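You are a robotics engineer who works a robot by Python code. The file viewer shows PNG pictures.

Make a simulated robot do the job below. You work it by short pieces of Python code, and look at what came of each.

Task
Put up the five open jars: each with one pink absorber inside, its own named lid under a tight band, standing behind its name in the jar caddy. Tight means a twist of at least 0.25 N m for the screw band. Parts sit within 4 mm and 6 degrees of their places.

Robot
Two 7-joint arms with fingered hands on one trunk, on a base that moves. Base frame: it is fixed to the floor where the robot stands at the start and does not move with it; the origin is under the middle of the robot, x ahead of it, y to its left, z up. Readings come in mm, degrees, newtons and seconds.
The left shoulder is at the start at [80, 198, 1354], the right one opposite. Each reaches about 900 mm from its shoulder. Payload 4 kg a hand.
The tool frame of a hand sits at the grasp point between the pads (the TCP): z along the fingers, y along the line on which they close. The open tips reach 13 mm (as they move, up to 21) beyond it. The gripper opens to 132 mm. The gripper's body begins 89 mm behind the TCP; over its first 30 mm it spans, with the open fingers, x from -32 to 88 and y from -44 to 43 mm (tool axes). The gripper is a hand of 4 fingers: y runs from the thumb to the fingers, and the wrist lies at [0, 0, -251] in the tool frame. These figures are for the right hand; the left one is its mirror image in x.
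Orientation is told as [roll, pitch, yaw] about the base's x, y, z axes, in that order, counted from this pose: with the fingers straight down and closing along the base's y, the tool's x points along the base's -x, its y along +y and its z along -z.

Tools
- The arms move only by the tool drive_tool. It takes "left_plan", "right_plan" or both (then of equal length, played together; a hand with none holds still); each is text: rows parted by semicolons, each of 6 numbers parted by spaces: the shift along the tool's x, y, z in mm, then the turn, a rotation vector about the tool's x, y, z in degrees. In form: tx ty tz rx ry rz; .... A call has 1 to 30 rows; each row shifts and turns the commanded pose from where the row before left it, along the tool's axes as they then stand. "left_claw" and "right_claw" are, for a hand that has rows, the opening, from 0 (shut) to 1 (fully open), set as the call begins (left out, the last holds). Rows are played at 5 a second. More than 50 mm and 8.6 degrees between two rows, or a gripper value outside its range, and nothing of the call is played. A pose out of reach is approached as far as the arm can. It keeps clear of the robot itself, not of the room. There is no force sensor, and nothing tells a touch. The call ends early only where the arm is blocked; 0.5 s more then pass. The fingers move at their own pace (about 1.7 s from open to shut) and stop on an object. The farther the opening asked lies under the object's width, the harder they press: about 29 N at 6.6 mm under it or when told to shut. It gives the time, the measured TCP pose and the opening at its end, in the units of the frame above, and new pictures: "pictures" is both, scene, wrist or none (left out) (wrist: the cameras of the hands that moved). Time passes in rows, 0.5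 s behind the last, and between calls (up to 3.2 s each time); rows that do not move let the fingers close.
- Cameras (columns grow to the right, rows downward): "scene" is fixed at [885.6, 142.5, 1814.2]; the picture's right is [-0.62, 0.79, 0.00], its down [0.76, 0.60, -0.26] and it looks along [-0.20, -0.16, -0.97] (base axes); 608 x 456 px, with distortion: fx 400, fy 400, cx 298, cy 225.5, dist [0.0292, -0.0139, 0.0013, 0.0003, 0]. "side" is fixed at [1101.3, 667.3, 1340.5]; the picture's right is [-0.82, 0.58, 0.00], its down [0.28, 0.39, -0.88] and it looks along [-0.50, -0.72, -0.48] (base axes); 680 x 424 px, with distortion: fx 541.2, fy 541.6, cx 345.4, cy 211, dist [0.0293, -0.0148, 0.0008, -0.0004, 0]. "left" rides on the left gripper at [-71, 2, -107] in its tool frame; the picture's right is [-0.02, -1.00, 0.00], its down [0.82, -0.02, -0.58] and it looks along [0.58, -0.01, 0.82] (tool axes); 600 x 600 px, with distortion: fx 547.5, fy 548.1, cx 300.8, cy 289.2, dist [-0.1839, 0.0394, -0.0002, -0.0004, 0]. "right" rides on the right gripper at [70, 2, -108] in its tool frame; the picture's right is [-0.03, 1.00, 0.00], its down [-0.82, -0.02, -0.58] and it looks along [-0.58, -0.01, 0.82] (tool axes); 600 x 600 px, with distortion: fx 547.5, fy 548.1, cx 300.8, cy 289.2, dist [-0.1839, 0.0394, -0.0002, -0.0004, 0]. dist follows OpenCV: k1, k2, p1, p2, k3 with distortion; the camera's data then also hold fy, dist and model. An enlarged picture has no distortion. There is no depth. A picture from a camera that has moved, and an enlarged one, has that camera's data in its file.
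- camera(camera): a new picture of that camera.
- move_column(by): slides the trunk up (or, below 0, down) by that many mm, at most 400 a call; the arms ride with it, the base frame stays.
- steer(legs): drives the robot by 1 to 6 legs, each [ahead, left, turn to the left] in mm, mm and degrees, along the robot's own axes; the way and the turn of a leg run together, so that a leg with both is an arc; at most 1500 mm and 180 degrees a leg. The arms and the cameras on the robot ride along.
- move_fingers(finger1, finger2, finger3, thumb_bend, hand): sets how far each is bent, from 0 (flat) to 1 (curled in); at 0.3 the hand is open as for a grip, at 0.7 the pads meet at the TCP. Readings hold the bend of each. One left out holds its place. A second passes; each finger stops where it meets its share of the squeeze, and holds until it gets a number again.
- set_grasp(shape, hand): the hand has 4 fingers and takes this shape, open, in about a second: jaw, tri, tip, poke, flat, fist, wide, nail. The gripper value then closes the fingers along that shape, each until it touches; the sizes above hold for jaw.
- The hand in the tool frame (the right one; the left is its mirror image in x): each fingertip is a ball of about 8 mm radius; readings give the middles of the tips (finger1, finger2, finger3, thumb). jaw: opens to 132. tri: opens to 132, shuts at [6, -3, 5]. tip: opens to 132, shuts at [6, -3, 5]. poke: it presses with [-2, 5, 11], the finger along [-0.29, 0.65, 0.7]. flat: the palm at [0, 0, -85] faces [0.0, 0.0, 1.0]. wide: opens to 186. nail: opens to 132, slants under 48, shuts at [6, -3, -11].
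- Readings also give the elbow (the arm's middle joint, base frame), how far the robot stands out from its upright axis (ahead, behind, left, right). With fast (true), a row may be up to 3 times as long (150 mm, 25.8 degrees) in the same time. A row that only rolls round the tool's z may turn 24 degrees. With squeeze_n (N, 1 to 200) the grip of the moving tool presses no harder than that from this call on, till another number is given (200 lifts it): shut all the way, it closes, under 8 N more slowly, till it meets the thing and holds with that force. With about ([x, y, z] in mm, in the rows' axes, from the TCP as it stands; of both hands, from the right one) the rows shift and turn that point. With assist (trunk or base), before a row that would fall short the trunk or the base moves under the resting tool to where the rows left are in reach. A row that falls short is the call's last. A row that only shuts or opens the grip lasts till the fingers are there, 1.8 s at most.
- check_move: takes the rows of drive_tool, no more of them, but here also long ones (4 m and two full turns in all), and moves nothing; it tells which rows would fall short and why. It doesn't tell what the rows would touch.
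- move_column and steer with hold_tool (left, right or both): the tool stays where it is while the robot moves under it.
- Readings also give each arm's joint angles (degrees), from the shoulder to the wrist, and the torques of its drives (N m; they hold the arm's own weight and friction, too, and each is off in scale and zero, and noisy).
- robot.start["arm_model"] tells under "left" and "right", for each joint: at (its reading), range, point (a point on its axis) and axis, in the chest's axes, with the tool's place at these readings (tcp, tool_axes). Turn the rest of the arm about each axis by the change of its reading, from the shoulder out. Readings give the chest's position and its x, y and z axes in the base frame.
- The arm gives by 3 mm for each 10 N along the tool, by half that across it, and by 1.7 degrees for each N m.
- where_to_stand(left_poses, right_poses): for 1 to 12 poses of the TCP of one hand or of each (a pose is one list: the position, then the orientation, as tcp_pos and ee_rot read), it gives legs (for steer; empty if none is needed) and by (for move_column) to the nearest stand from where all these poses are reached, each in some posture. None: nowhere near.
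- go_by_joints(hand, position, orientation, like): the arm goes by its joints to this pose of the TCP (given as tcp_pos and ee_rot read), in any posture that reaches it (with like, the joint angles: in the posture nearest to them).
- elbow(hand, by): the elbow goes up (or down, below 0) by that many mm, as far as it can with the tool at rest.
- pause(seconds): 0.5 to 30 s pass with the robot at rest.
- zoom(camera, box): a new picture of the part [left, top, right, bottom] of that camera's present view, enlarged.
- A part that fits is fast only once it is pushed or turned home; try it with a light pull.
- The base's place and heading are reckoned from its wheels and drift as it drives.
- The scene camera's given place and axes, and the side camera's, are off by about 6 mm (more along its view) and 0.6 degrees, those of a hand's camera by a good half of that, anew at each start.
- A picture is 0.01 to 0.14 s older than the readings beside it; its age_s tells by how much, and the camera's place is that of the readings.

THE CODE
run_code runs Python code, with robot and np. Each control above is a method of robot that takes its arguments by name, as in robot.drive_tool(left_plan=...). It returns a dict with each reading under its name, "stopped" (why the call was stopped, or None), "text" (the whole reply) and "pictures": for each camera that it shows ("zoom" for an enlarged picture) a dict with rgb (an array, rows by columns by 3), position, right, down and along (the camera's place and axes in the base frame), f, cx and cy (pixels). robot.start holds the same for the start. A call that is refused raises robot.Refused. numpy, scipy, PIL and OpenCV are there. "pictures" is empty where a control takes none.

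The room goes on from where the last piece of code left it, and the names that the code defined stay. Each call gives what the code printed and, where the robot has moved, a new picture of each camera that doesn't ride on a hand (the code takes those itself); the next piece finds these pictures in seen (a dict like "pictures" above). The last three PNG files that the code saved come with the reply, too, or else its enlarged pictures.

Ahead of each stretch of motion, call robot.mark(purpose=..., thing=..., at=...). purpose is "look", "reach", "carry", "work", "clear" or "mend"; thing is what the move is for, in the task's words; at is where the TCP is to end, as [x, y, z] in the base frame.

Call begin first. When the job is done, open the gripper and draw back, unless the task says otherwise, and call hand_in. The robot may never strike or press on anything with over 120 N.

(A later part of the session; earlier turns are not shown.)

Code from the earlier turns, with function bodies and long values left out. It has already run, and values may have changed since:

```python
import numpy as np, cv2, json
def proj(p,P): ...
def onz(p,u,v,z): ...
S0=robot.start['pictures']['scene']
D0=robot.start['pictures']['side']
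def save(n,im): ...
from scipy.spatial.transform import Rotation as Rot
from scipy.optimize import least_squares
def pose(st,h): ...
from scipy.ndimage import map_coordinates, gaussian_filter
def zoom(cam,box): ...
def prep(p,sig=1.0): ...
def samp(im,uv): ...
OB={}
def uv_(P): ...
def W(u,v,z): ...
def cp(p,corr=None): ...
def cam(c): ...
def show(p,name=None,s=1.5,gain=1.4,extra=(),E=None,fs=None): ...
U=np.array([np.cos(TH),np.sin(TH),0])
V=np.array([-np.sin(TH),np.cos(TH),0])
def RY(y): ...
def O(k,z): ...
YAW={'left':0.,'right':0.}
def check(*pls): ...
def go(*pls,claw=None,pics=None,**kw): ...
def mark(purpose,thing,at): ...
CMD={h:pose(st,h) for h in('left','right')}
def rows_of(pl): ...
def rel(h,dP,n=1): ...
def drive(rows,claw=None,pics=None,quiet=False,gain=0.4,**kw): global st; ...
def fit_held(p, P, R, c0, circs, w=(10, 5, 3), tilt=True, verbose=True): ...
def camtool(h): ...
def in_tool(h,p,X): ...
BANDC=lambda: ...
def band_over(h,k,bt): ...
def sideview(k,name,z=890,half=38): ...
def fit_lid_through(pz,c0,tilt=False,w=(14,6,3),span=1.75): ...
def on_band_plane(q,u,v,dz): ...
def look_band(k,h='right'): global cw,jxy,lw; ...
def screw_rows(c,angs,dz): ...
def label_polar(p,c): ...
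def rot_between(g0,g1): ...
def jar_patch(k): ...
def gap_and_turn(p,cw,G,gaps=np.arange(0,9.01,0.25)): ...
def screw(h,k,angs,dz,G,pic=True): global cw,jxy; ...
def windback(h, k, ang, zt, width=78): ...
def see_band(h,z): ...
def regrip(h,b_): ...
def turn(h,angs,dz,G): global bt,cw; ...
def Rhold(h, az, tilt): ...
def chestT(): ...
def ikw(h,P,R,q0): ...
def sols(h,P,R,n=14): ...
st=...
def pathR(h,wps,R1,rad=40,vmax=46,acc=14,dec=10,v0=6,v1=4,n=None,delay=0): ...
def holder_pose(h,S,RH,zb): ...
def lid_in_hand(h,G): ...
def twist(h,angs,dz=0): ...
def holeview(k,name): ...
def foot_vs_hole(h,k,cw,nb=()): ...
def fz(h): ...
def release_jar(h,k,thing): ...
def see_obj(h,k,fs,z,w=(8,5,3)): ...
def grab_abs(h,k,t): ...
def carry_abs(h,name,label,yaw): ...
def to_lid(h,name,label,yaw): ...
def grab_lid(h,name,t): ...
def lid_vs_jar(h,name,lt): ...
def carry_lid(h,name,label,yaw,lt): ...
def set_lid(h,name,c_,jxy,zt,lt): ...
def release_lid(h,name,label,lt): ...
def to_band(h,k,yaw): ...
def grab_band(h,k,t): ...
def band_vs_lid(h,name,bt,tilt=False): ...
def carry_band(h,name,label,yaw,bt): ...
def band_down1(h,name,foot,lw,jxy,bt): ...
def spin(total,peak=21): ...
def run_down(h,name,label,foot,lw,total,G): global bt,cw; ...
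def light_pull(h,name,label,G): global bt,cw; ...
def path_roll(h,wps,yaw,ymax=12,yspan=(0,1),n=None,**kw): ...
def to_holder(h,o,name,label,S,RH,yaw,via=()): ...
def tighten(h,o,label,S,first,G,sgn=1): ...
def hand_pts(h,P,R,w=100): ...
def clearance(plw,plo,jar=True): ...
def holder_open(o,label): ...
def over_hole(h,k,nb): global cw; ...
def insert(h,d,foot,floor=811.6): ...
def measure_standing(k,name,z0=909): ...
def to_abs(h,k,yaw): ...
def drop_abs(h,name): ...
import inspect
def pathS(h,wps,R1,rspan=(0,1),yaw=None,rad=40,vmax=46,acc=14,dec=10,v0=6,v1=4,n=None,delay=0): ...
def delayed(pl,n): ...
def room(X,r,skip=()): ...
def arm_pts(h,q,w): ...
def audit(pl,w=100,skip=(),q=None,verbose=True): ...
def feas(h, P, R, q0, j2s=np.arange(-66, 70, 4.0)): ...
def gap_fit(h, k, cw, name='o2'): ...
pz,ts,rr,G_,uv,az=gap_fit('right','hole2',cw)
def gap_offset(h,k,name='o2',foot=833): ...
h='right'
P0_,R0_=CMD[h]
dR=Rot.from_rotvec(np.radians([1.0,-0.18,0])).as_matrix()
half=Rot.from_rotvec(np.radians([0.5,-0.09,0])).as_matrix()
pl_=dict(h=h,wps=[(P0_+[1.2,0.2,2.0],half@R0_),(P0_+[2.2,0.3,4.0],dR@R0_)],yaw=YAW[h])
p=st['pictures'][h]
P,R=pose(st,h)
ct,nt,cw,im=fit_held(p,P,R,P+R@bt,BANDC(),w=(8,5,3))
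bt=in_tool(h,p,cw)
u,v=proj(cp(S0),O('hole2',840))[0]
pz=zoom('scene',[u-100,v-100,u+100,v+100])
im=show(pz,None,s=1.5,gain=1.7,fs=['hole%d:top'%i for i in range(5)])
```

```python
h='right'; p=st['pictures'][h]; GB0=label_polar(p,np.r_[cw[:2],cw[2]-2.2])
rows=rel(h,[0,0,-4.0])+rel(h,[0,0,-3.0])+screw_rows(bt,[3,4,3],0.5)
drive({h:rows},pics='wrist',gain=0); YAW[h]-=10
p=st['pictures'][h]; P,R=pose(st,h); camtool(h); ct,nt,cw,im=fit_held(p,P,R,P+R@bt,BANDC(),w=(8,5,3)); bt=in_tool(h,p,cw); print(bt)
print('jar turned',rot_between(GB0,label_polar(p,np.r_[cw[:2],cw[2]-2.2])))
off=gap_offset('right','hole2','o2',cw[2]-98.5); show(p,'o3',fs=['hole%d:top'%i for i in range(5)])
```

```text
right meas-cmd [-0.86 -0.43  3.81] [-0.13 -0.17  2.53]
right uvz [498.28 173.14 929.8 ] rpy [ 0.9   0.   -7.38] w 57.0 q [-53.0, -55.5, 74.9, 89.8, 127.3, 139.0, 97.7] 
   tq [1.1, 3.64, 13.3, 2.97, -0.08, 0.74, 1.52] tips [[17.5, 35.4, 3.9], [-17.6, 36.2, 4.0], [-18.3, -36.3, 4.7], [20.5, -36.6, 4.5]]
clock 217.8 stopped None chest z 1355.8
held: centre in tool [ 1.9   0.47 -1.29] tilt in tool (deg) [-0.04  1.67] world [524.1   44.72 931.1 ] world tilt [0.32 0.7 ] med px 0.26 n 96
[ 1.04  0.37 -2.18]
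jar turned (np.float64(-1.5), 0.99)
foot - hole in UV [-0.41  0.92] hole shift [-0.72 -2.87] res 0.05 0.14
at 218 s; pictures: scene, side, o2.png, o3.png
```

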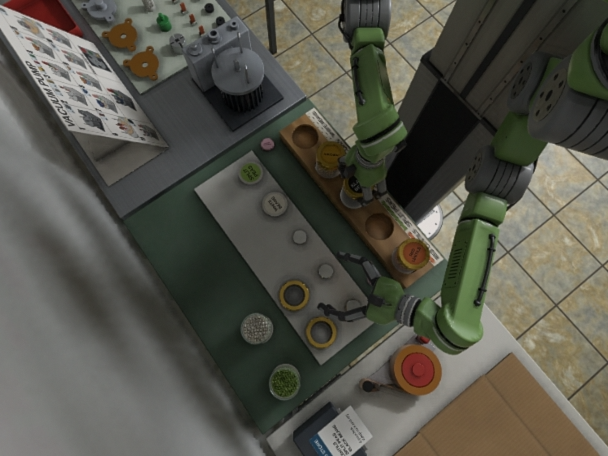

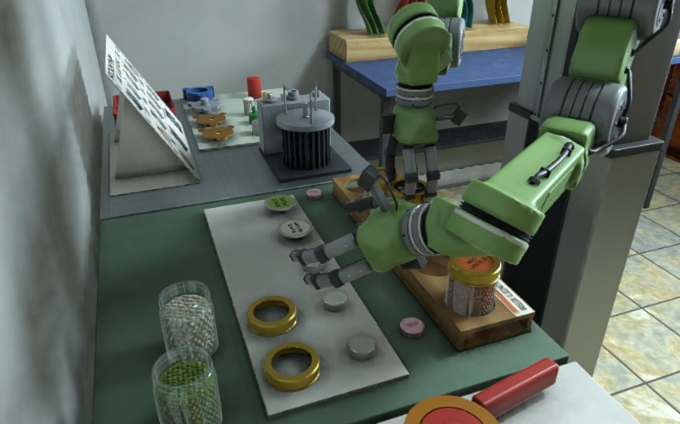

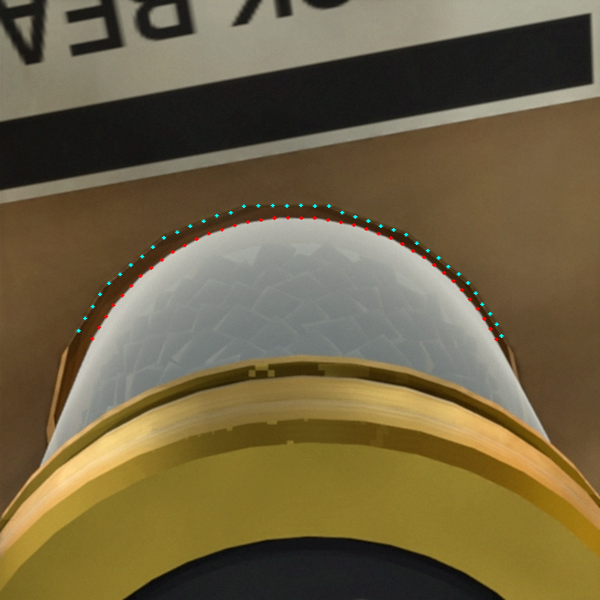

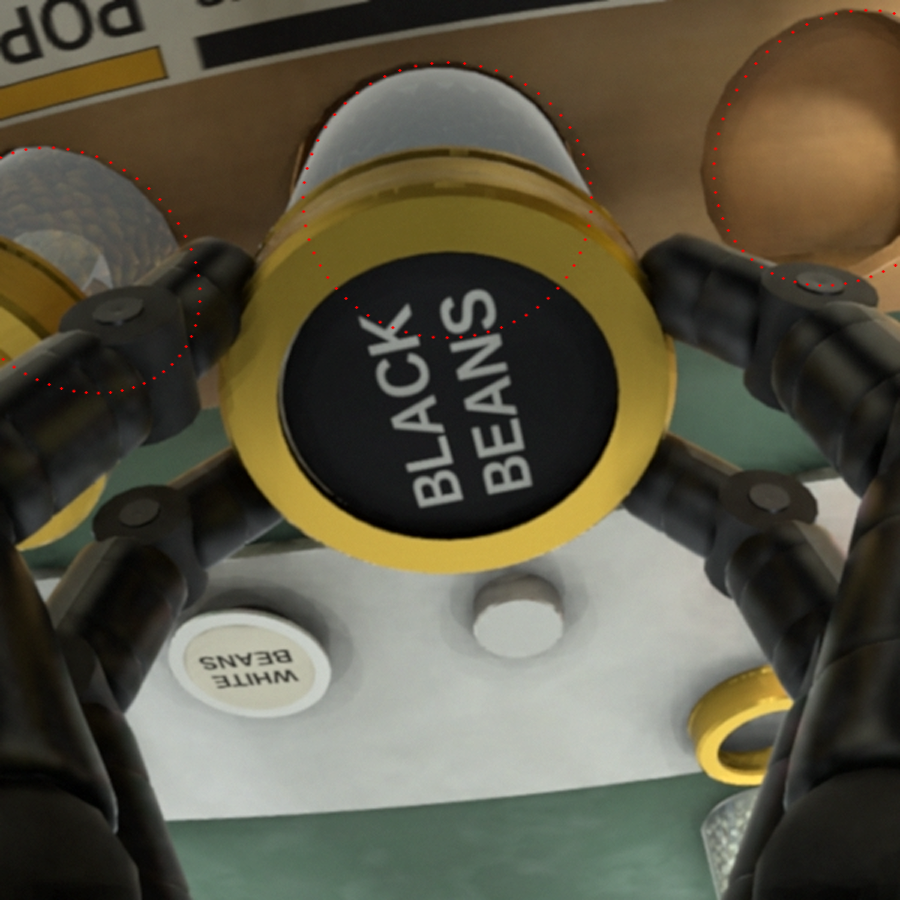

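```python
u,v=proj(cp(S0),O('hole2',840))[0]; pz=zoom('scene',[u-28,v-24,u+28,v+26]); save('o1',np.clip(cv2.resize(pz['rgb'],None,fx=1.5,fy=1.5)*1.9,0,255).astype(np.uint8))
u,v=proj(cp(D0),O('hole4',825))[0]; pz=zoom('side',[u-70,v-50,u+70,v+50]); save('o2',np.clip(cv2.resize(pz['rgb'],None,fx=1.5,fy=1.5)*2.2,0,255).astype(np.uint8))
p=cam('left'); save('o3',np.clip(cv2.resize(p['rgb'],None,fx=1.5,fy=1.5)*1.4,0,255).astype(np.uint8))
```

```text
at 218 s; pictures: o1.png, o2.png, o3.png
```

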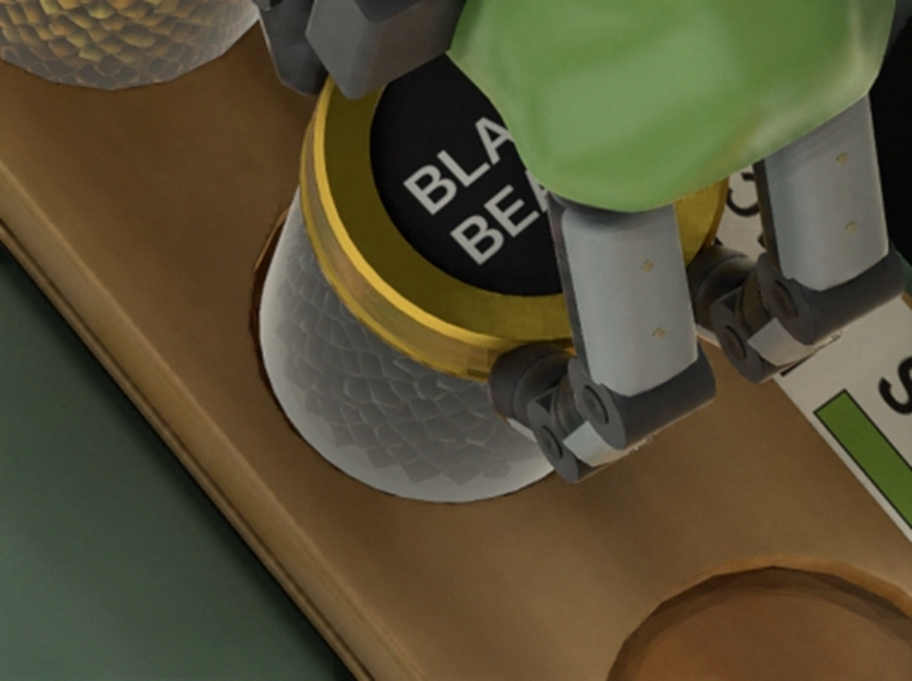

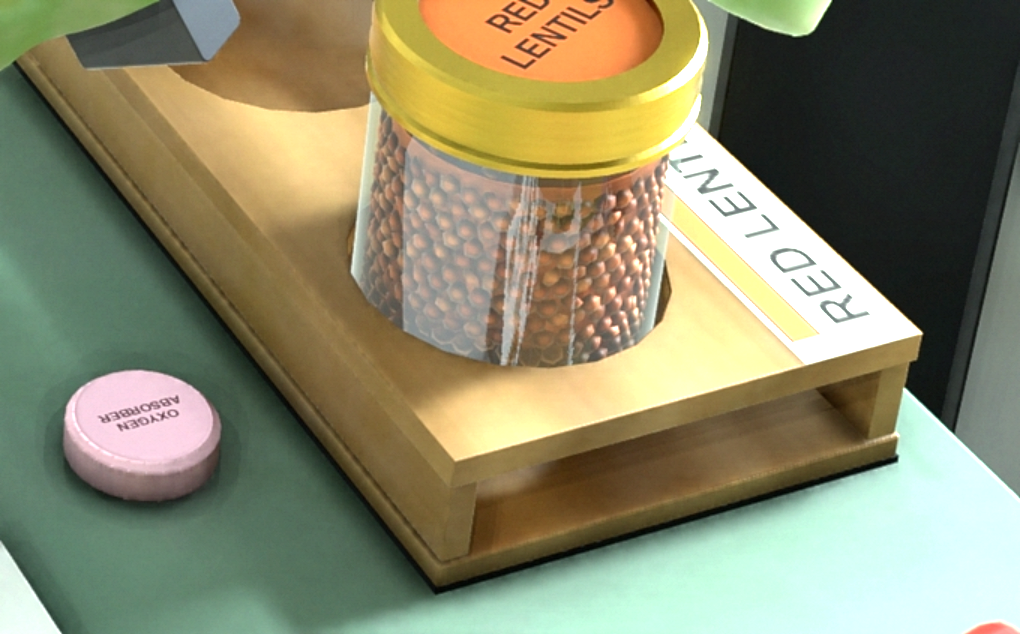

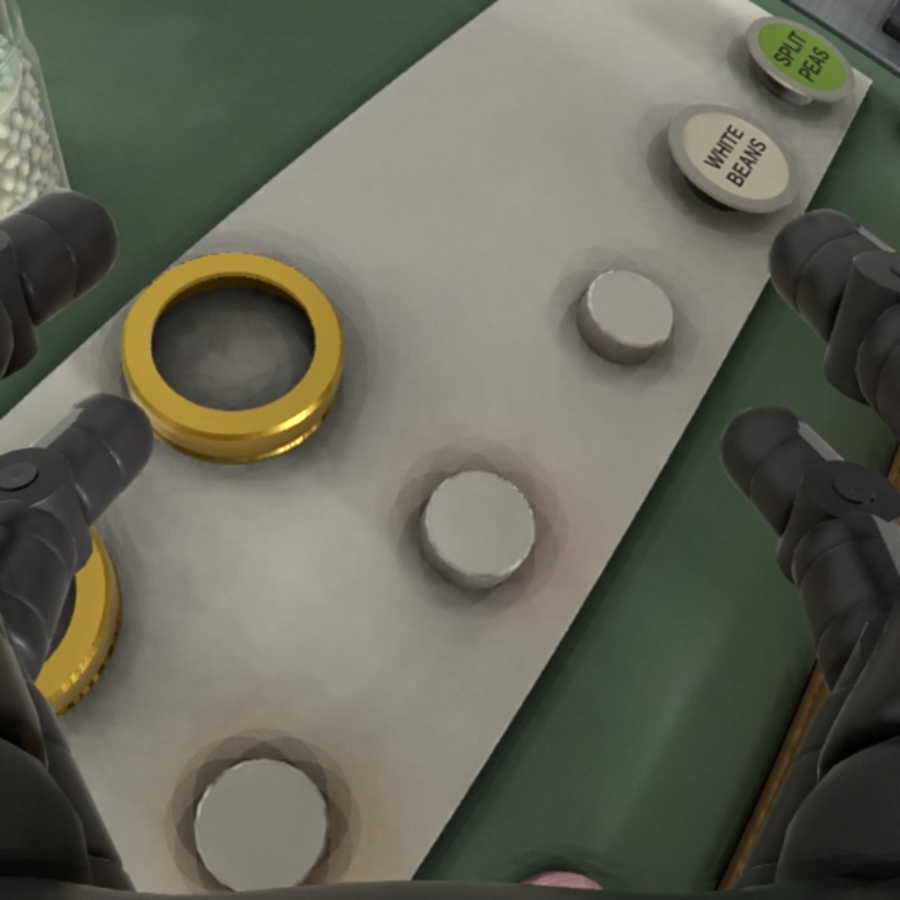

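```python
h='right'
def jar_state(k='hole2'):
    global cw,bt,off
    p=st['pictures'][h]; P,R=pose(st,h); camtool(h); ct,nt,cw,im=fit_held(p,P,R,P+R@bt,BANDC(),w=(10,6,3)); bt=in_tool(h,p,cw); print('bt',bt,'foot z',round(cw[2]-98.5,1))
    off=gap_offset(h,k,'o2',cw[2]-98.5); show(p,'o3',fs=['hole%d:top'%i for i in range(5)]); return p
rows=screw_rows(bt,[-4,-3.5],-2.0)+rel(h,[0,0,4.0])+rel(h,[0,0,4.0])+rel(h,[0,0,2.0])
drive({h:rows},pics='wrist',gain=0); YAW[h]+=7.5
p=jar_state(); print('jar turned',rot_between(GB0,label_polar(p,np.r_[cw[:2],cw[2]-2.2])))
u,v=proj(cp(D0),O('hole4',825))[0]; pz=zoom('side',[u-70,v-50,u+70,v+50]); save('o1',np.clip(cv2.resize(pz['rgb'],None,fx=1.5,fy=1.5)*2.2,0,255).astype(np.uint8))
```

```text
right meas-cmd [-1.52 -2.21 -5.89] [-0.35  0.13 -0.17]
right uvz [498.12 171.34 932.1 ] rpy [ 0.6   0.1  -2.58] w 56.8 q [-53.0, -56.9, 76.4, 89.6, 126.8, 139.5, 92.4] 
   tq [-1.28, 7.55, 22.79, 6.6, 0.14, 0.32, 0.1] tips [[17.9, 36.0, 5.4], [-17.6, 36.2, 4.0], [-18.3, -36.3, 4.7], [20.8, -35.8, 4.5]]
clock 219.2 stopped None chest z 1354.9
held: centre in tool [ 1.13  0.77 -1.09] tilt in tool (deg) [0.25 2.02] world [524.24  42.95 933.2 ] world tilt [0.27 1.4 ] med px 0.37 n 96
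bt [ 1.23  0.41 -1.35] foot z 834.7
foot - hole in UV [-0.92  0.69] hole shift [ 0.09 -5.26] res 0.04 0.17
jar turned (np.float64(1.5), 0.99)
at 219 s; pictures: scene, side, o2.png, o3.png, o1.png
```

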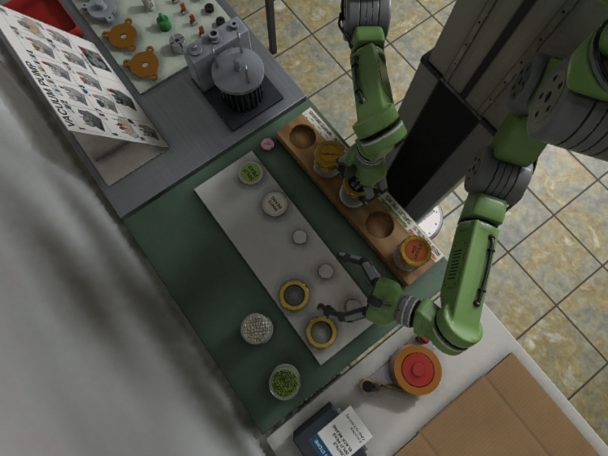

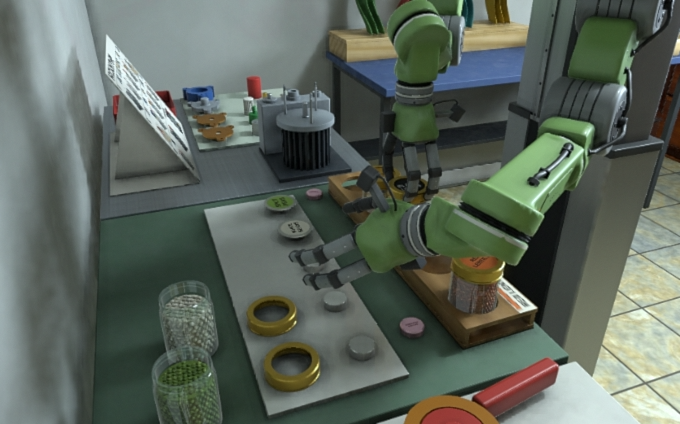

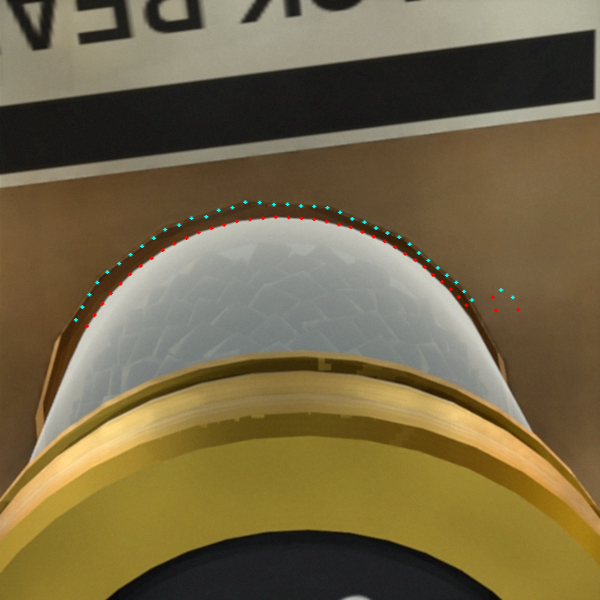

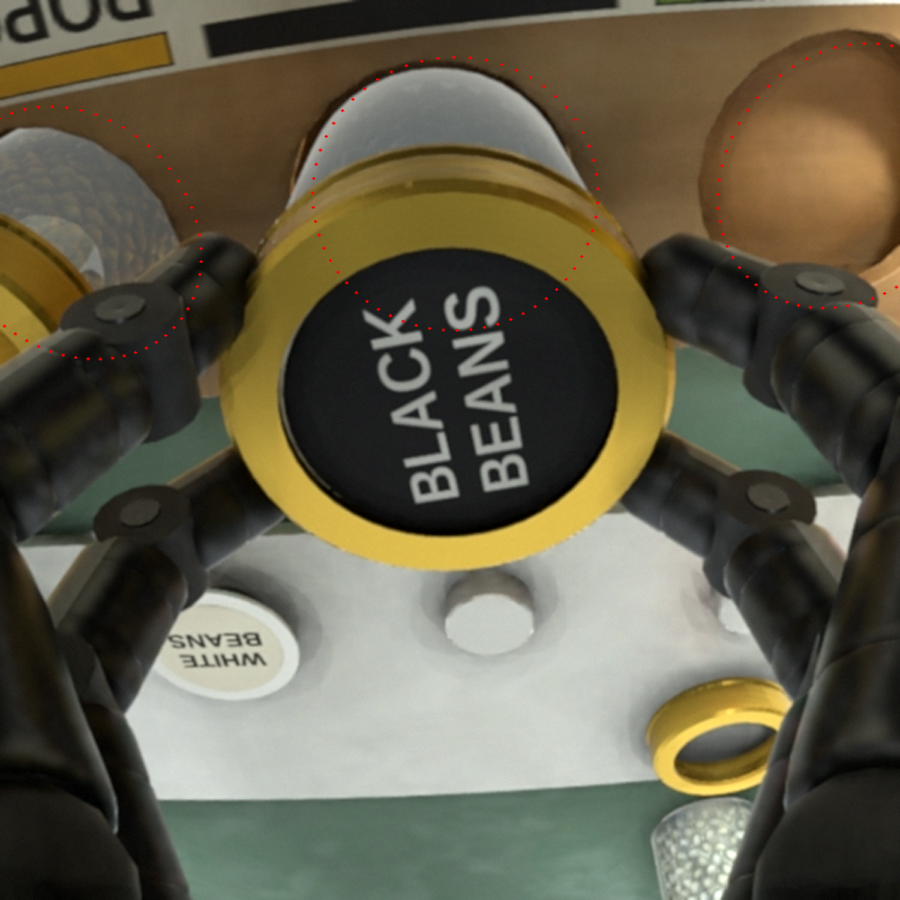

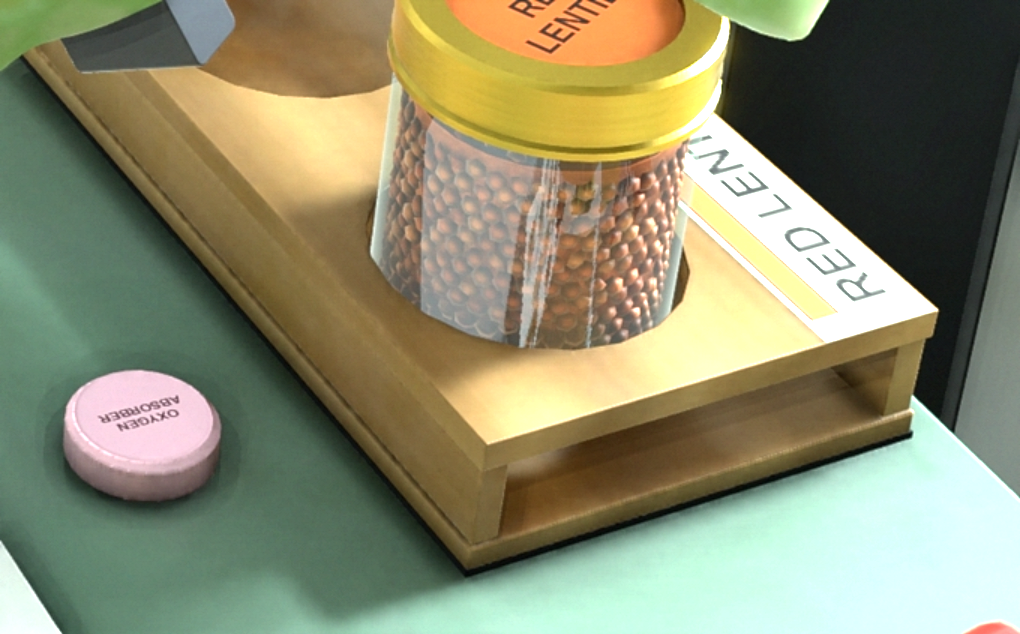

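```python
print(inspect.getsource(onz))
q=cp(st['pictures']['right'])
for px in ((195,398),(690,349)): X=onz(q,np.array(px)/1.5,840); print(uv_(X))
def hp2(h,P,R,w):
    y=w/2+8; sx=-1 if h=='left' else 1; f=w/57
    prof=((y,5,8.5),(22+24*f,-15,11),(30+19*f,-28,11),(38+14*f,-42,12),(38+7*f,-70,12),(33,-90,12))
    L_=[(x,s*yy,z,r) for x in(-18,18) for s in(-1,1) for yy,z,r in prof]+[(0,10,-108,35),(0,-10,-108,35),(0,0,-135,42),(0,0,-160,36),(0,0,-200,45),(0,0,-251,58),(70*sx,0,-108,22),(45*sx,0,-125,12)]
    A_=np.array(L_,float); return P+A_[:,:3]@R.T,A_[:,3]
Xr,rr_=hp2('right',W(498,175,930),RY(-3),57)
def cyl(X,r,u,v,zt): 
    dr=np.linalg.norm(X[:,:2]-W(u,v,0)[:2],axis=1)-36.5; return (np.hypot(np.maximum(dr,0),np.maximum(X[:,2]-zt,0))-r).min()
res=[]
for cu,cv in ((520,228),(526,232),(512,230),(528,240)):
  for az_ in range(-170,-59,10):
    for tau in (40,45,50,55,60,65,70):
      for roll in (-90,-60,-30,0,30,60,90):
        R=Rhold('left',az_,tau)@Rot.from_rotvec([0,0,np.radians(roll)]).as_matrix()
        X,r=hp2('left',np.zeros(3),R,0); tips_=X[[0,6,12,18]]; low=tips_[:,2].argmin(); near=tips_[tips_[:,2]<tips_[low,2]+1]
        P=W(cu,cv,838.2+8.5)-near.mean(0); X=X+P
        d1=min((np.linalg.norm(X[:,None]-(Xr+[0,0,dz_])[None],axis=2)-r[:,None]-rr_[None]).min() for dz_ in (0,20))
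        d2=cyl(X,r,498,175,950); d3=cyl(X,r,498,384,908); d4=np.delete(X[:,2]-r,[0,6,12,18]).min()-838.2
        res.append((min(d1,d2,d3,d4*3),cu,cv,az_,tau,roll,d1,d2,d3,d4,P,R))
res.sort(key=lambda x:-x[0]); ql=np.array(st['left_joint angles']); seen_=0
for x in res:
    if x[0]<9: break
    if x[5]!=0 and seen_>14: continue
    q_,err,pts=ikw('left',x[10],x[11],ql)
    if err<0.5 and abs(q_[5])<150:
        print(np.round(x[:10]).astype(int),q_.round(0)); seen_+=1
        if seen_>34: break
```

```text
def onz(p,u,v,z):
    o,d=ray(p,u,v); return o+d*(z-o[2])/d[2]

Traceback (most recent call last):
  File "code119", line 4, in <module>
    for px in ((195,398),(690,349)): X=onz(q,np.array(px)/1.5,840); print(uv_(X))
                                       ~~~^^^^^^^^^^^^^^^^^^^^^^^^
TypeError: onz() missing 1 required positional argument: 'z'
at 219 s; pictures: none, as the robot has not moved
```

```python
q=cp(st['pictures']['right'])
for px in ((195,398),(690,349)): X=onz(q,px[0]/1.5,px[1]/1.5,840); print(uv_(X))
def hp2(h,P,R,w):
    y=w/2+8; sx=-1 if h=='left' else 1; f=w/57
    prof=((y,5,8.5),(22+24*f,-15,11),(30+19*f,-28,11),(38+14*f,-42,12),(38+7*f,-70,12),(33,-90,12))
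    L_=[(x,s*yy,z,r) for x in(-18,18) for s in(-1,1) for yy,z,r in prof]+[(0,10,-108,35),(0,-10,-108,35),(0,0,-135,42),(0,0,-160,36),(0,0,-200,45),(0,0,-251,58),(70*sx,0,-108,22),(45*sx,0,-125,12)]
    A_=np.array(L_,float); return P+A_[:,:3]@R.T,A_[:,3]
Xr,rr_=hp2('right',W(498,175,930),RY(-3),57)
def cyl(X,r,u,v,zt): 
    dr=np.linalg.norm(X[:,:2]-W(u,v,0)[:2],axis=1)-36.5; return (np.hypot(np.maximum(dr,0),np.maximum(X[:,2]-zt,0))-r).min()
res=[]
for cu,cv in ((520,228),(526,232),(512,230),(528,240)):
  for az_ in range(-170,-59,10):
    for tau in (40,45,50,55,60,65,70):
      for roll in (-90,-60,-30,0,30,60,90):
        R=Rhold('left',az_,tau)@Rot.from_rotvec([0,0,np.radians(roll)]).as_matrix()
        X,r=hp2('left',np.zeros(3),R,0); tips_=X[[0,6,12,18]]; low=tips_[:,2].argmin(); near=tips_[tips_[:,2]<tips_[low,2]+1]
        P=W(cu,cv,838.2+8.5)-near.mean(0); X=X+P
        d1=min((np.linalg.norm(X[:,None]-(Xr+[0,0,dz_])[None],axis=2)-r[:,None]-rr_[None]).min() for dz_ in (0,20))
        d2=cyl(X,r,498,175,950); d3=cyl(X,r,498,384,908); d4=np.delete(X[:,2]-r,[0,6,12,18]).min()-838.2
        res.append((min(d1,d2,d3,d4*3),cu,cv,az_,tau,roll,d1,d2,d3,d4,P,R))
res.sort(key=lambda x:-x[0]); ql=np.array(st['left_joint angles']); seen_=0
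print([np.round(x[:10]).astype(int).tolist() for x in res[:3]])
for x in res:
    if x[0]<3: break
    if x[5]!=0 and seen_>14: continue
    q_,err,pts=ikw('left',x[10],x[11],ql)
    if err<0.5 and abs(q_[5])<150:
        print(np.round(x[:10]).astype(int),q_.round(0)); seen_+=1
        if seen_>34: break
```

```text
[548.18  93.78]
[543.53 238.37]
[[11, 528, 240, -110, 50, -90, 13, 15, 26, 4], [11, 528, 240, -110, 50, 90, 13, 15, 16, 4], [11, 528, 240, -100, 50, -90, 11, 12, 17, 4]]
[  11  528  240 -110   50  -90   13   15   26    4] [   6.  -62.   81.   63.   79. -124.  108.]
[  11  528  240 -110   50   90   13   15   16    4] [   6.  -41.   43.   93.   93. -142.  -53.]
[  11  528  240 -100   50  -90   11   12   17    4] [   9.  -66.   77.   70.   77. -117.  109.]
[  11  528  240 -100   50   90   11   12   17    4] [   9.  -47.   43.   96.   87. -131.  -55.]
[  10  528  240 -120   50  -90   10   15   37    4] [   3.  -57.   83.   56.   81. -130.  106.]
[  10  528  240 -110   55  -90   10   12   29    6] [   2.  -64.   79.   68.   74. -120.  110.]
[  10  528  240 -110   55   90   10   12   25    6] [   2.  -43.   43.   96.   86. -137.  -53.]
[  9 528 240 -80  45 -60  10  13  10   3] [  15.  -66.   62.   86.   79. -107.   85.]
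[  8 528 240 -90  45 -60   8  14  17   3] [  13.  -65.   71.   76.   81. -114.   82.]
[  8 528 240 -90  50 -90   8   9  11   4] [  11.  -66.   67.   82.   76. -112.  114.]
[  8 528 240 -90  50  90   8   9  11   4] [  11.  -52.   43.  100.   81. -121.  -56.]
[  8 528 240 -70  50 -60   8   9  17   5] [  9. -66.  52.  99.  69. -95.  94.]
[   8  528  240 -130   50  -90    8   11   49    4] [  -1.  -52.   84.   49.   82. -136.  104.]
[  7 528 240 -60  45 -60  10  10   7   3] [ 15. -66.  43. 105.  71. -88.  90.]
[  7 528 240 -90  40 -30  10   7   7   5] [  18.  -62.   65.   78.   89. -121.   53.]
[  4 528 240 -70  40   0   9   4   4  10] [  23.  -66.   50.   96.   82. -103.   23.]
[   3  528  240 -110   40    0   13    3   19   10] [  11.  -49.   64.   70.   99. -141.   29.]
[   3  528  240 -120   40    0   13    3   26   10] [   7.  -45.   67.   62.  103. -149.   30.]
[  3 528 240 -80  40   0  10   3   3  10] [  21.  -63.   56.   88.   86. -113.   23.]
at 219 s; pictures: none, as the robot has not moved
```

```python
def solid(u,v): return min(min(np.hypot(u-498,v-vv) for vv in (175,280,384))-37.3,545-u,u-432)
res=[]
for w in (40,50,60,70):
 for cu in (486,490,494,498):
  for cv in range(240,301,6):
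   for az_ in range(-125,-79,5):
    for tau in (50,54,58,62,66,70):
        R=Rhold('left',az_,tau); X,r=hp2('left',np.zeros(3),R,w); tips_=X[[0,6,12,18]]; near=tips_[tips_[:,2]<tips_[:,2].min()+1]
        P=W(cu,cv,838.2+8.5)-near.mean(0); d0=min(solid(*uv_(x+P)) for x in near)
        if d0<6: continue
        X=X+P
        d1=min((np.linalg.norm(X[:,None]-(Xr+[0,0,dz_])[None],axis=2)-r[:,None]-rr_[None]).min() for dz_ in (0,20))
        corner=P+np.array([[32,yy,zz_] for yy in (-30,0,30) for zz_ in (-87,-115)])@R.T
        d2=cyl(X,r,498,175,950); d3=min(cyl(X,r,498,384,908),cyl(corner,0,498,384,908))
        res.append((min(d1,d2,d3,2*d0),w,cu,cv,az_,tau,d0,d1,d2,d3,P,R))
res.sort(key=lambda x:-(x[0]-0.1*x[3])); seen_=0
for x in res[:200]:
    q_,err,pts=ikw('left',x[10],x[11],ql)
    if err<0.5:
        print(np.round(x[:10]).astype(int),q_.round(0)); seen_+=1
        if seen_>24: break
```

```text
[ 13  70 494 300 -90  62   7  15  52  13] [  15.  -66.   54.  103.   68. -121.   28.]
[  9  70 494 264 -95  50   6   9  23   9] [  17.  -64.   58.   93.   82. -126.   25.]
[   9   70  494  264 -105   50    8    9   15    9] [  14.  -61.   60.   88.   86. -134.   25.]
[   9   70  494  264 -100   50    8    9   19    9] [  15.  -62.   59.   90.   84. -130.   25.]
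[   8   70  494  264 -110   50    7    9   10    8] [  12.  -59.   62.   85.   88. -138.   26.]
[ 12  70 494 300 -85  62   8  16  52  12] [  16.  -66.   51.  105.   67. -118.   30.]
[   8   70  490  264 -110   50    7    8    9    9] [  12.  -60.   61.   86.   88. -138.   26.]
[ 11  70 494 294 -80  62   7  11  45  11] [  14.  -66.   48.  109.   65. -113.   33.]
[  9  70 494 300 -90  58   7  25  57   9] [  21.  -66.   56.   99.   74. -125.   25.]
[  5  60 498 258 -90  50   7   5  22  13] [  16.  -66.   57.   95.   79. -120.   25.]
[  8  70 494 300 -80  66   9   8  43  11] [   9.  -66.   48.  110.   60. -111.   37.]
[   5   70  490  264 -115   50    9    8    5    7] [  10.  -58.   63.   83.   89. -142.   26.]
[   5   70  494  270 -115   54    6    5   10    8] [   8.  -59.   62.   87.   85. -139.   26.]
[   5   70  494  270 -110   54    7    5   14    8] [  10.  -60.   60.   89.   83. -136.   26.]
[   3   70  494  258 -110   50    8    3    5   13] [  10.  -59.   61.   86.   87. -137.   26.]
[   3   70  494  258 -105   50    9    3    9   13] [  12.  -61.   60.   88.   85. -133.   26.]
[   3   60  494  258 -100   50    7    3   12   12] [  14.  -63.   59.   91.   83. -129.   25.]
[   3   70  494  258 -100   50    9    3   14   12] [  14.  -63.   59.   91.   83. -129.   25.]
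[  7  70 494 294 -80  58   7  19  46   7] [  21.  -66.   49.  106.   70. -117.   29.]
[  7  70 494 300 -85  58   8  25  56   7] [  22.  -66.   53.  102.   73. -122.   26.]
[  3  70 494 258 -95  50   8   3  18  13] [  15.  -64.   58.   93.   81. -124.   25.]
[  3  70 494 258 -90  50   7   3  23  13] [  17.  -66.   56.   96.   79. -120.   25.]
[  7  70 490 300 -80  66   7   7  43   9] [  10.  -66.   46.  111.   60. -111.   37.]
[   3   70  486  264 -115   50    6    7    3    8] [  10.  -59.   63.   84.   89. -142.   26.]
[  7  70 494 300 -85  66   8   7  43  16] [   9.  -66.   50.  108.   62. -114.   34.]
at 219 s; pictures: none, as the robot has not moved
```

```python
RP=Rhold('left',-90,61); X,r=hp2('left',np.zeros(3),RP,70); tips_=X[[0,6,12,18]]; near=tips_[tips_[:,2]<tips_[:,2].min()+1]
PC=W(494,299,838.2+8.5)-near.mean(0); PH=PC-22*RP[:,2]+[0,0,4]
print(np.r_[uv_(PC),PC[2]],np.r_[uv_(PH),PH[2]])
pl=pathS('left',[W(590,300,935),PH+30*U+[0,0,14],PH],RP,rspan=(0,0.7),yaw=-90,rad=[50,25],vmax=22,acc=5,dec=4,v0=4,v1=2)
qs=audit(pl,70)
out=[]
for P,R in pl['wps']+[(PC,RP)]:
    X,r=hp2('left',P,R,80); corner=P+np.array([[32,yy,zz_] for yy in (-30,0,30) for zz_ in (-87,-115)])@R.T
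    out.append((round((np.linalg.norm(X[:,None]-Xr[None],axis=2)-r[:,None]-rr_[None]).min()),round(min(cyl(X,r,498,384,908),cyl(corner,0,498,384,908)))))
print(out)
print(check({**pl,'wps':pl['wps']+[(PC,RP),(PC-[0,0,15],RP)]}))
for i in (0,len(qs)//2,-1): print(qs[i].round(0))
F=feas('left',PC,RP,qs[-1],np.arange(-66,-20,3.)); print(F.round(0))
```

```text
[494.   285.68 859.8 ] [494.   296.35 883.04]
left n 14 end q [  20.  -66.   55.  106.   75. -130.   31.] err 0.0 {'hole4': (14, 9), 'caddy': (21, 13)}
[(120, 95), (110, 87), (95, 76), (77, 64), (60, 53), (48, 42), (40, 32), (40, 23), (45, 17), (41, 17), (38, 20), (38, 25), (36, 26), (35, 23), (19, 12)]
left hand would fall short: row 11, 12, 13, 14, 15, 16 (row 11: the arm would meet the robot's body; short by 8.0 mm and 0.0 degrees; no clear posture reaches the last pose from here; it does with the base 71.0 mm ahead and 71.0 to the left; it does with the tool turned by [3.0, 13.0, -7.0] degrees about the base axes; with assist the robot looks for a place from which the rows are in reach)
[  32.  -44.   69.   68.  101. -121.   50.]
[  21.  -62.   70.   91.   85. -135.   43.]
[  20.  -66.   55.  106.   75. -130.   31.]
[[  16.  -66.   54.  102.   70. -121.   27.]
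 [  16.  -63.   50.  105.   71. -123.   29.]
 [  16.  -60.   45.  108.   72. -125.   31.]
 [  16.  -57.   41.  111.   74. -127.   33.]
 [  16.  -54.   36.  114.   75. -129.   35.]
 [  16.  -51.   31.  117.   76. -131.   36.]
 [  16.  -48.   26.  120.   77. -133.   38.]
 [  16.  -45.   21.  123.   79. -134.   39.]
 [  16.  -42.   16.  126.   80. -135.   41.]
 [  16.  -39.   11.  129.   81. -137.   42.]
 [  16.  -36.    5.  132.   81. -138.   43.]
 [  16.  -33.   -0.  135.   82. -138.   44.]
 [  16.  -30.   -6.  138.   82. -139.   44.]
 [  16.  -27.  -12.  141.   83. -139.   45.]
 [  16.  -24.  -18.  143.   82. -139.   44.]
 [  16.  -21.  -24.  146.   82. -138.   44.]]
at 219 s; pictures: scene, side
```

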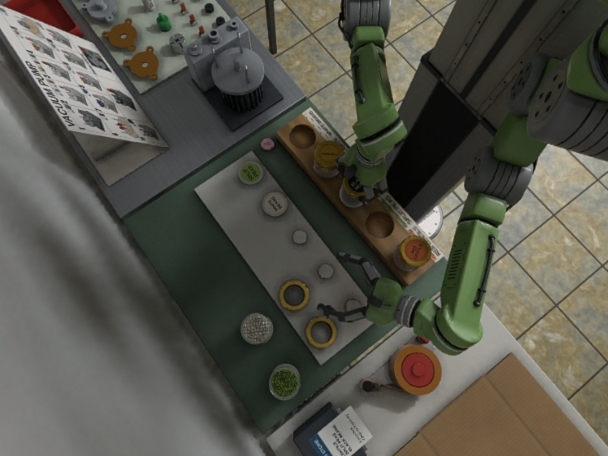

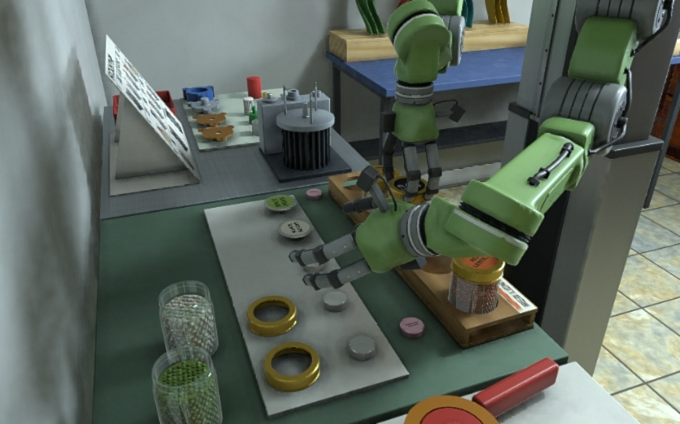

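```python
res=[]
for w in (60,70):
 for cu in (490,494,498):
  for cv in range(258,313,6):
   for az_ in range(-125,-59,5):
    for tau in (50,54,58,62,66,70,74):
     for roll in (0,):
        R=Rhold('left',az_,tau); X,r=hp2('left',np.zeros(3),R,w); tips_=X[[0,6,12,18]]; near=tips_[tips_[:,2]<tips_[:,2].min()+1]
        P=W(cu,cv,838.2+8.5)-near.mean(0); d0=min(solid(*uv_(x+P)) for x in near)
        if d0<5: continue
        X=X+P
        d1=min((np.linalg.norm(X[:,None]-(Xr+[0,0,dz_])[None],axis=2)-r[:,None]-rr_[None]).min() for dz_ in (0,20))
        corner=P+np.array([[32,yy,zz_] for yy in (-30,0,30) for zz_ in (-87,-115)])@R.T
        d2=cyl(X,r,498,175,950); d3=min(cyl(X,r,498,384,908),cyl(corner,0,498,384,908))
        res.append((min(d1,d2,d3,2*d0),w,cu,cv,az_,tau,d0,d1,d2,d3,P,R))
res.sort(key=lambda x:-x[0]); ok_=[]
import time; t0=time.time()
for x in res[:60]:
    c=check(dict(h='left',wps=[(x[10]+70*U+[0,0,50],x[11]),(x[10]+[0,0,20],x[11]),(x[10]-[0,0,15],x[11])]))
    print(np.round(x[:10]).astype(int),'OK' if 'short' not in c else c[27:120])
    if time.time()-t0>100: break
```

```text
[ 14  60 498 312 -90  66   9  18  53  14]  row 2, 3 (row 2: the arm would meet the robot's body; short by 35.0 mm and 0.0 degrees; no c
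[ 14  70 490 312 -95  66   8  16  54  14]  row 2, 3 (row 2: the arm would meet the robot's body; short by 35.0 mm and 0.0 degrees; no c
[ 13  60 498 306 -85  66   7  14  48  13]  row 2, 3 (row 2: the arm would meet the robot's body; short by 26.0 mm and 0.0 degrees; no c
[ 13  70 494 312 -95  66   8  17  53  13]  row 2, 3 (row 2: the arm would meet the robot's body; short by 35.0 mm and 0.0 degrees; no c
[ 13  70 494 300 -90  62   7  15  52  13]  row 2, 3 (row 2: the arm would meet the robot's body; short by 38.0 mm and 0.0 degrees; no c
[ 13  60 498 306 -90  66   9  13  48  16]  row 2, 3 (row 2: the arm would meet the robot's body; short by 19.0 mm and 0.0 degrees; no c
[ 12  60 494 312 -95  66   7  17  53  12]  row 2, 3 (row 2: the arm would meet the robot's body; short by 35.0 mm and 0.0 degrees; no c
[ 12  60 498 306 -90  62   9  22  57  12]  row 2, 3 (row 2: the arm would meet the robot's body; short by 32.0 mm and 0.0 degrees; no c
[ 12  70 494 306 -95  62   7  21  57  12]  row 2, 3 (row 2: the arm would meet the robot's body; short by 26.0 mm and 0.0 degrees; no c
[ 12  70 494 312 -90  66   8  17  53  12]  row 2, 3 (row 2: the arm would meet the robot's body; short by 38.0 mm and 0.0 degrees; no c
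[ 12  60 498 306 -95  66   7  12  48  13]  row 2, 3 (row 2: the arm would meet the robot's body; short by 11.0 mm and 0.0 degrees; no c
[ 12  70 494 306 -90  62   8  21  57  12]  row 2, 3 (row 2: the arm would meet the robot's body; short by 37.0 mm and 0.0 degrees; no c
[ 12  70 494 300 -85  62   8  16  52  12]  row 2, 3 (row 2: the arm would meet the robot's body; short by 48.0 mm and 0.0 degrees; no c
[ 12  70 494 306 -85  66   8  13  48  12]  row 2, 3 (row 2: the arm would meet the robot's body; short by 28.0 mm and 0.0 degrees; no c
[ 12  70 494 306 -90  66   8  12  48  16]  row 2, 3 (row 2: the arm would meet the robot's body; short by 24.0 mm and 0.0 degrees; no c
[ 11  60 498 312 -85  70   9  11  44  14] OK
[ 11  60 498 300 -90  62   6  16  52  13]  row 2, 3 (row 2: the arm would meet the robot's body; short by 34.0 mm and 0.0 degrees; no c
[ 11  60 494 312 -90  66   9  17  53  11]  row 2, 3 (row 2: the arm would meet the robot's body; short by 38.0 mm and 0.0 degrees; no c
[ 11  70 494 306 -95  66   7  11  48  16]  row 2, 3 (row 2: the arm would meet the robot's body; short by 16.0 mm and 0.0 degrees; no c
[ 11  60 494 306 -90  62   6  21  57  12]  row 2, 3 (row 2: the arm would meet the robot's body; short by 37.0 mm and 0.0 degrees; no c
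[ 11  60 494 306 -90  66   6  12  48  15]  row 2, 3 (row 2: the arm would meet the robot's body; short by 24.0 mm and 0.0 degrees; no c
[ 11  60 494 306 -85  66   7  13  48  11]  row 2, 3 (row 2: the arm would meet the robot's body; short by 28.0 mm and 0.0 degrees; no c
[ 11  70 494 294 -80  62   7  11  45  11]  row 2, 3 (row 2: the arm would meet the robot's body; short by 50.0 mm and 0.0 degrees; no c
[ 11  70 490 306 -90  66   6  11  48  14]  row 2, 3 (row 2: the arm would meet the robot's body; short by 29.0 mm and 0.0 degrees; no c
[  11   70  494  306 -100   66    5   11   49   12]  row 2, 3 (row 2: the arm would meet the robot's body; short by 5.0 mm and 0.0 degrees; no cl
[ 10  60 498 312 -90  62   9  28  63  10]  row 2, 3 (row 2: the arm would meet the robot's body; short by 28.0 mm and 0.0 degrees; no c
[ 10  70 490 312 -95  62   8  26  62  10]  row 2, 3 (row 2: the arm would meet the robot's body; short by 28.0 mm and 0.0 degrees; no c
[ 10  60 494 312 -85  70  12  10  44  11] OK
[ 10  70 494 312 -85  70   8  10  44  12] OK
[ 10  70 494 294 -85  62   5  10  47  13]  row 2, 3 (row 2: the arm would meet the robot's body; short by 45.0 mm and 0.0 degrees; no c
[ 10  60 498 312 -90  70   9  10  43  18] OK
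[ 10  70 494 312 -95  62   8  26  63  10]  row 2, 3 (row 2: the arm would meet the robot's body; short by 24.0 mm and 0.0 degrees; no c
[ 10  70 490 306 -90  62   6  20  58  10]  row 2, 3 (row 2: the arm would meet the robot's body; short by 44.0 mm and 0.0 degrees; no c
[ 10  60 498 312 -85  66   9  19  53  10]  row 2, 3 (row 2: the arm would meet the robot's body; short by 38.0 mm and 0.0 degrees; no c
[ 10  60 498 312 -95  66   9  18  53  10]  row 2, 3 (row 2: the arm would meet the robot's body; short by 26.0 mm and 0.0 degrees; no c
[  9  60 498 312 -80  70   8  11  44   9] OK
[  9  60 498 306 -85  62   7  22  57   9]  row 2, 3 (row 2: the arm would meet the robot's body; short by 38.0 mm and 0.0 degrees; no c
[  9  60 498 306 -95  62   7  21  57   9]  row 2, 3 (row 2: the arm would meet the robot's body; short by 19.0 mm and 0.0 degrees; no c
[  9  70 498 282 -75  58   5  10  29   9]  row 2, 3 (row 2: the arm would meet the robot's body; short by 64.0 mm and 0.0 degrees; no c
[  9  70 490 312 -90  66  10  17  53   9]  row 2, 3 (row 2: the arm would meet the robot's body; short by 38.0 mm and 0.0 degrees; no c
[  9  60 498 300 -90  58   6  25  57   9]  row 2, 3 (row 2: the arm would meet the robot's body; short by 28.0 mm and 0.0 degrees; no c
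[  9  70 490 306 -85  66   9  11  48   9]  row 2, 3 (row 2: the arm would meet the robot's body; short by 48.0 mm and 0.0 degrees; no c
[  9  70 494 264 -95  50   6   9  23   9]  row 2, 3 (row 2: the arm would meet the robot's body; short by 25.0 mm and 0.0 degrees; the 
[   9   70  494  264 -105   50    8    9   15    9] OK
[  9  70 498 282 -70  58   5  11  25   9]  row 2, 3 (row 2: the arm would meet the robot's body; short by 65.0 mm and 0.0 degrees; no c
[   9   70  494  264 -100   50    8    9   19    9]  row 2, 3 (row 2: the arm would meet the robot's body; short by 12.0 mm and 0.0 degrees; the 
[  9  70 498 300 -75  66   5   9  43   9]  row 2, 3 (row 2: the arm would meet the robot's body; short by 13.0 mm and 0.0 degrees; no c
[  9  70 494 300 -90  58   7  25  57   9]  row 2, 3 (row 2: the arm would meet the robot's body; short by 28.0 mm and 0.0 degrees; no c
[  9  70 494 294 -85  58   5  19  51   9]  row 2, 3 (row 2: the arm would meet the robot's body; short by 46.0 mm and 0.0 degrees; no c
[  9  60 498 312 -95  70   9   9  44  14] OK
[  9  60 494 312 -95  62   7  26  62   9]  row 2, 3 (row 2: the arm would meet the robot's body; short by 24.0 mm and 0.0 degrees; no c
[   9   70  494  312 -100   66    8   17   54    9]  row 2, 3 (row 2: the arm would meet the robot's body; short by 19.0 mm and 0.0 degrees; no c
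[  9  70 490 312 -85  70  12   9  44   9] OK
[  9  60 490 312 -85  70   9   9  44   9] OK
[  9  60 490 312 -90  66   7  17  53   9]  row 2, 3 (row 2: the arm would meet the robot's body; short by 38.0 mm and 0.0 degrees; no c
[  9  60 494 312 -90  70   9   9  43  15] OK
[  9  70 494 312 -90  70   8   9  43  16] OK
[   9   70  494  312 -105   70    6    9   46    9] OK
[   8   60  498  312 -100   70    8    8   44    9] OK
[  8  60 494 300 -80  66   5   8  43  11]  row 2, 3 (row 2: the arm would meet the robot's body; short by 16.0 mm and 0.0 degrees; no c
at 219 s; pictures: scene, side
```

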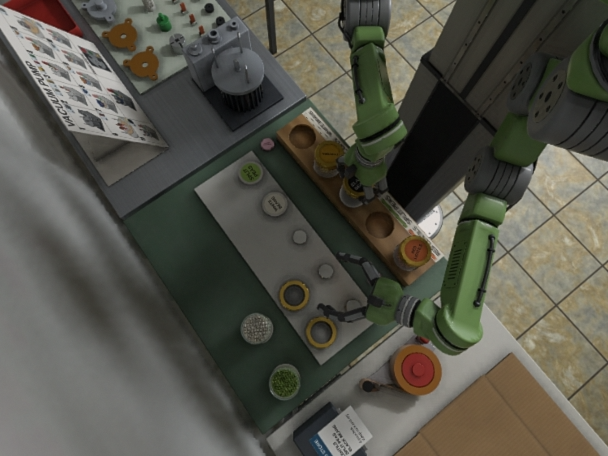

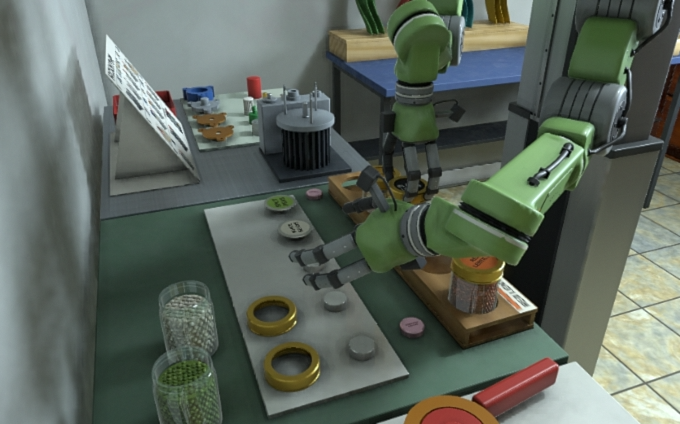

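```python
RP=Rhold('left',-91,70); X,r=hp2('left',np.zeros(3),RP,58); tips_=X[[0,6,12,18]]; near=tips_[tips_[:,2]<tips_[:,2].min()+1]
PC=W(497,314,838.2+8.5)-near.mean(0); PH=PC+[0,0,20]+4*V
print(np.r_[uv_(PC),PC[2]],np.r_[uv_(PH),PH[2]])
pl=pathS('left',[W(600,304,930),PH+35*U+[0,0,14],PH],RP,rspan=(0,0.6),yaw=-91,rad=[50,25],vmax=20,acc=5,dec=4,v0=4,v1=2)
qs=audit(pl,70); out=[]
for P,R in pl['wps']+[(PC,RP)]:
    X,r=hp2('left',P,R,62); corner=P+np.array([[32,yy,zz_] for yy in (-30,0,30) for zz_ in (-87,-115)])@R.T
    out.append((round((np.linalg.norm(X[:,None]-Xr[None],axis=2)-r[:,None]-rr_[None]).min()),round(min(cyl(X,r,498,384,908),cyl(corner,0,498,384,908)))))
print(out)
P0_,R0_=CMD['right']; Rz=lambda a:Rot.from_rotvec([0,0,np.radians(a)]).as_matrix()
sh=2.5*V
pr=dict(h='right',wps=[(P0_+sh*f1+[0,0,dz_],Rz(-2.0*f1)@R0_) for f1,dz_ in ((0.3,0),(0.7,0),(1,0),(1,-2.5),(1,-5),(1,-7.0),(1,-8.0))],yaw=YAW['right']-2)
c=check({**pl,'wps':pl['wps']+[(PC,RP),(PC-[0,0,15],RP)]},pr); print(c); assert 'short' not in c and min(min(o_) for o_ in out)>=9
mark('mend','jar caddy, held down to free the stuck black bean jar',PC)
go(pl,pr,claw={'left':58},pics='wrist',gain=0)
h='right'; p=jar_state()
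show(st['pictures']['left'],'o1',fs=['hole%d:top'%i for i in range(5)])
```

```text
[496.73 298.8  857.55] [496.73 302.8  877.55]
left n 14 end q [   9.  -66.   54.  109.   63. -124.   36.] err 0.0 {'hole4': (10, 10), 'caddy': (18, 13)}
[(127, 97), (117, 89), (101, 78), (83, 65), (68, 54), (57, 41), (51, 28), (51, 17), (36, 11), (26, 9), (22, 13), (23, 17), (22, 22), (21, 24), (12, 16)]
every row is in reach
STOPPED stopped in row 2 (left hand): the arm was blocked; the commanded pose is now the measured one
clock: 220.7
left_tcp_pos: [754.2, 145.3, 953.4]
left_ee_rot: [-20.4, -60.4, -53.1]
left_grip_width: 79.3
left_shape: jaw
left_bend: [0.49, 0.49, 0.48, 0.44]
left_fingertips: [[-17.7, 42.7, 5.3], [18.0, 43.3, 5.2], [17.7, -42.7, 5.8], [-18.3, -44.1, 5.9]]
left_joint angles: [33.2, -43.6, 67.8, 67.6, 102.2, -117.8, 50.0]
left_joint torques: [0.15, 2.9, 10.61, 6.14, 0.82, 0.51, -0.05]
left_elbow: [411.1, 263.3, 1097.6]
right_tcp_pos: [525.1, 42.0, 932.2]
right_ee_rot: [0.7, -0.2, -16.9]
right_grip_width: 56.8
right_shape: jaw
right_bend: [0.53, 0.54, 0.53, 0.52]
right_fingertips: [[17.9, 36.0, 5.4], [-17.6, 36.2, 4.0], [-18.3, -36.3, 4.7], [20.8, -35.8, 4.5]]
right_joint angles: [-53.0, -56.7, 76.1, 89.9, 126.8, 139.3, 92.5]
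right_joint torques: [-2.49, 3.62, 14.2, 4.07, 0.32, 0.43, 0.3]
right_elbow: [290.6, -151.3, 1118.4]
left joints allow a turn about the tool's z of: [240.0, 0.0]
right joints allow a turn about the tool's z of: [100.0, -270.0]
trunk travel left (down, up): [-765.0, 75.0]
robot x, y, heading: [300.6, 93.7, -14.2]
stands out: [490.0, 275.0, 407.0, 395.0]
chest position: [301.4, 93.2, 1354.9]
chest axes: [[0.9698, -0.2439, -0.0008], [0.2439, 0.9698, -0.0001], [0.0008, -0.0001, 1.0]]
stopped in row 2 (left hand): the arm was blocked; the commanded pose is now the measured one
left rows 14 err [197.71 -24.26  75.85]
right rows 7 err [-2.15 -4.53  2.21]
Traceback (most recent call last):
  File "code124", line 16, in <module>
    go(pl,pr,claw={'left':58},pics='wrist',gain=0)
    ~~^^^^^^^^^^^^^^^^^^^^^^^^^^^^^^^^^^^^^^^^^^^^
  File "code28", line 63, in go
    if r['stopped']: raise RuntimeError('stopped')
                     ^^^^^^^^^^^^^^^^^^^^^^^^^^^^^
RuntimeError: stopped
at 221 s; pictures: scene, side
```

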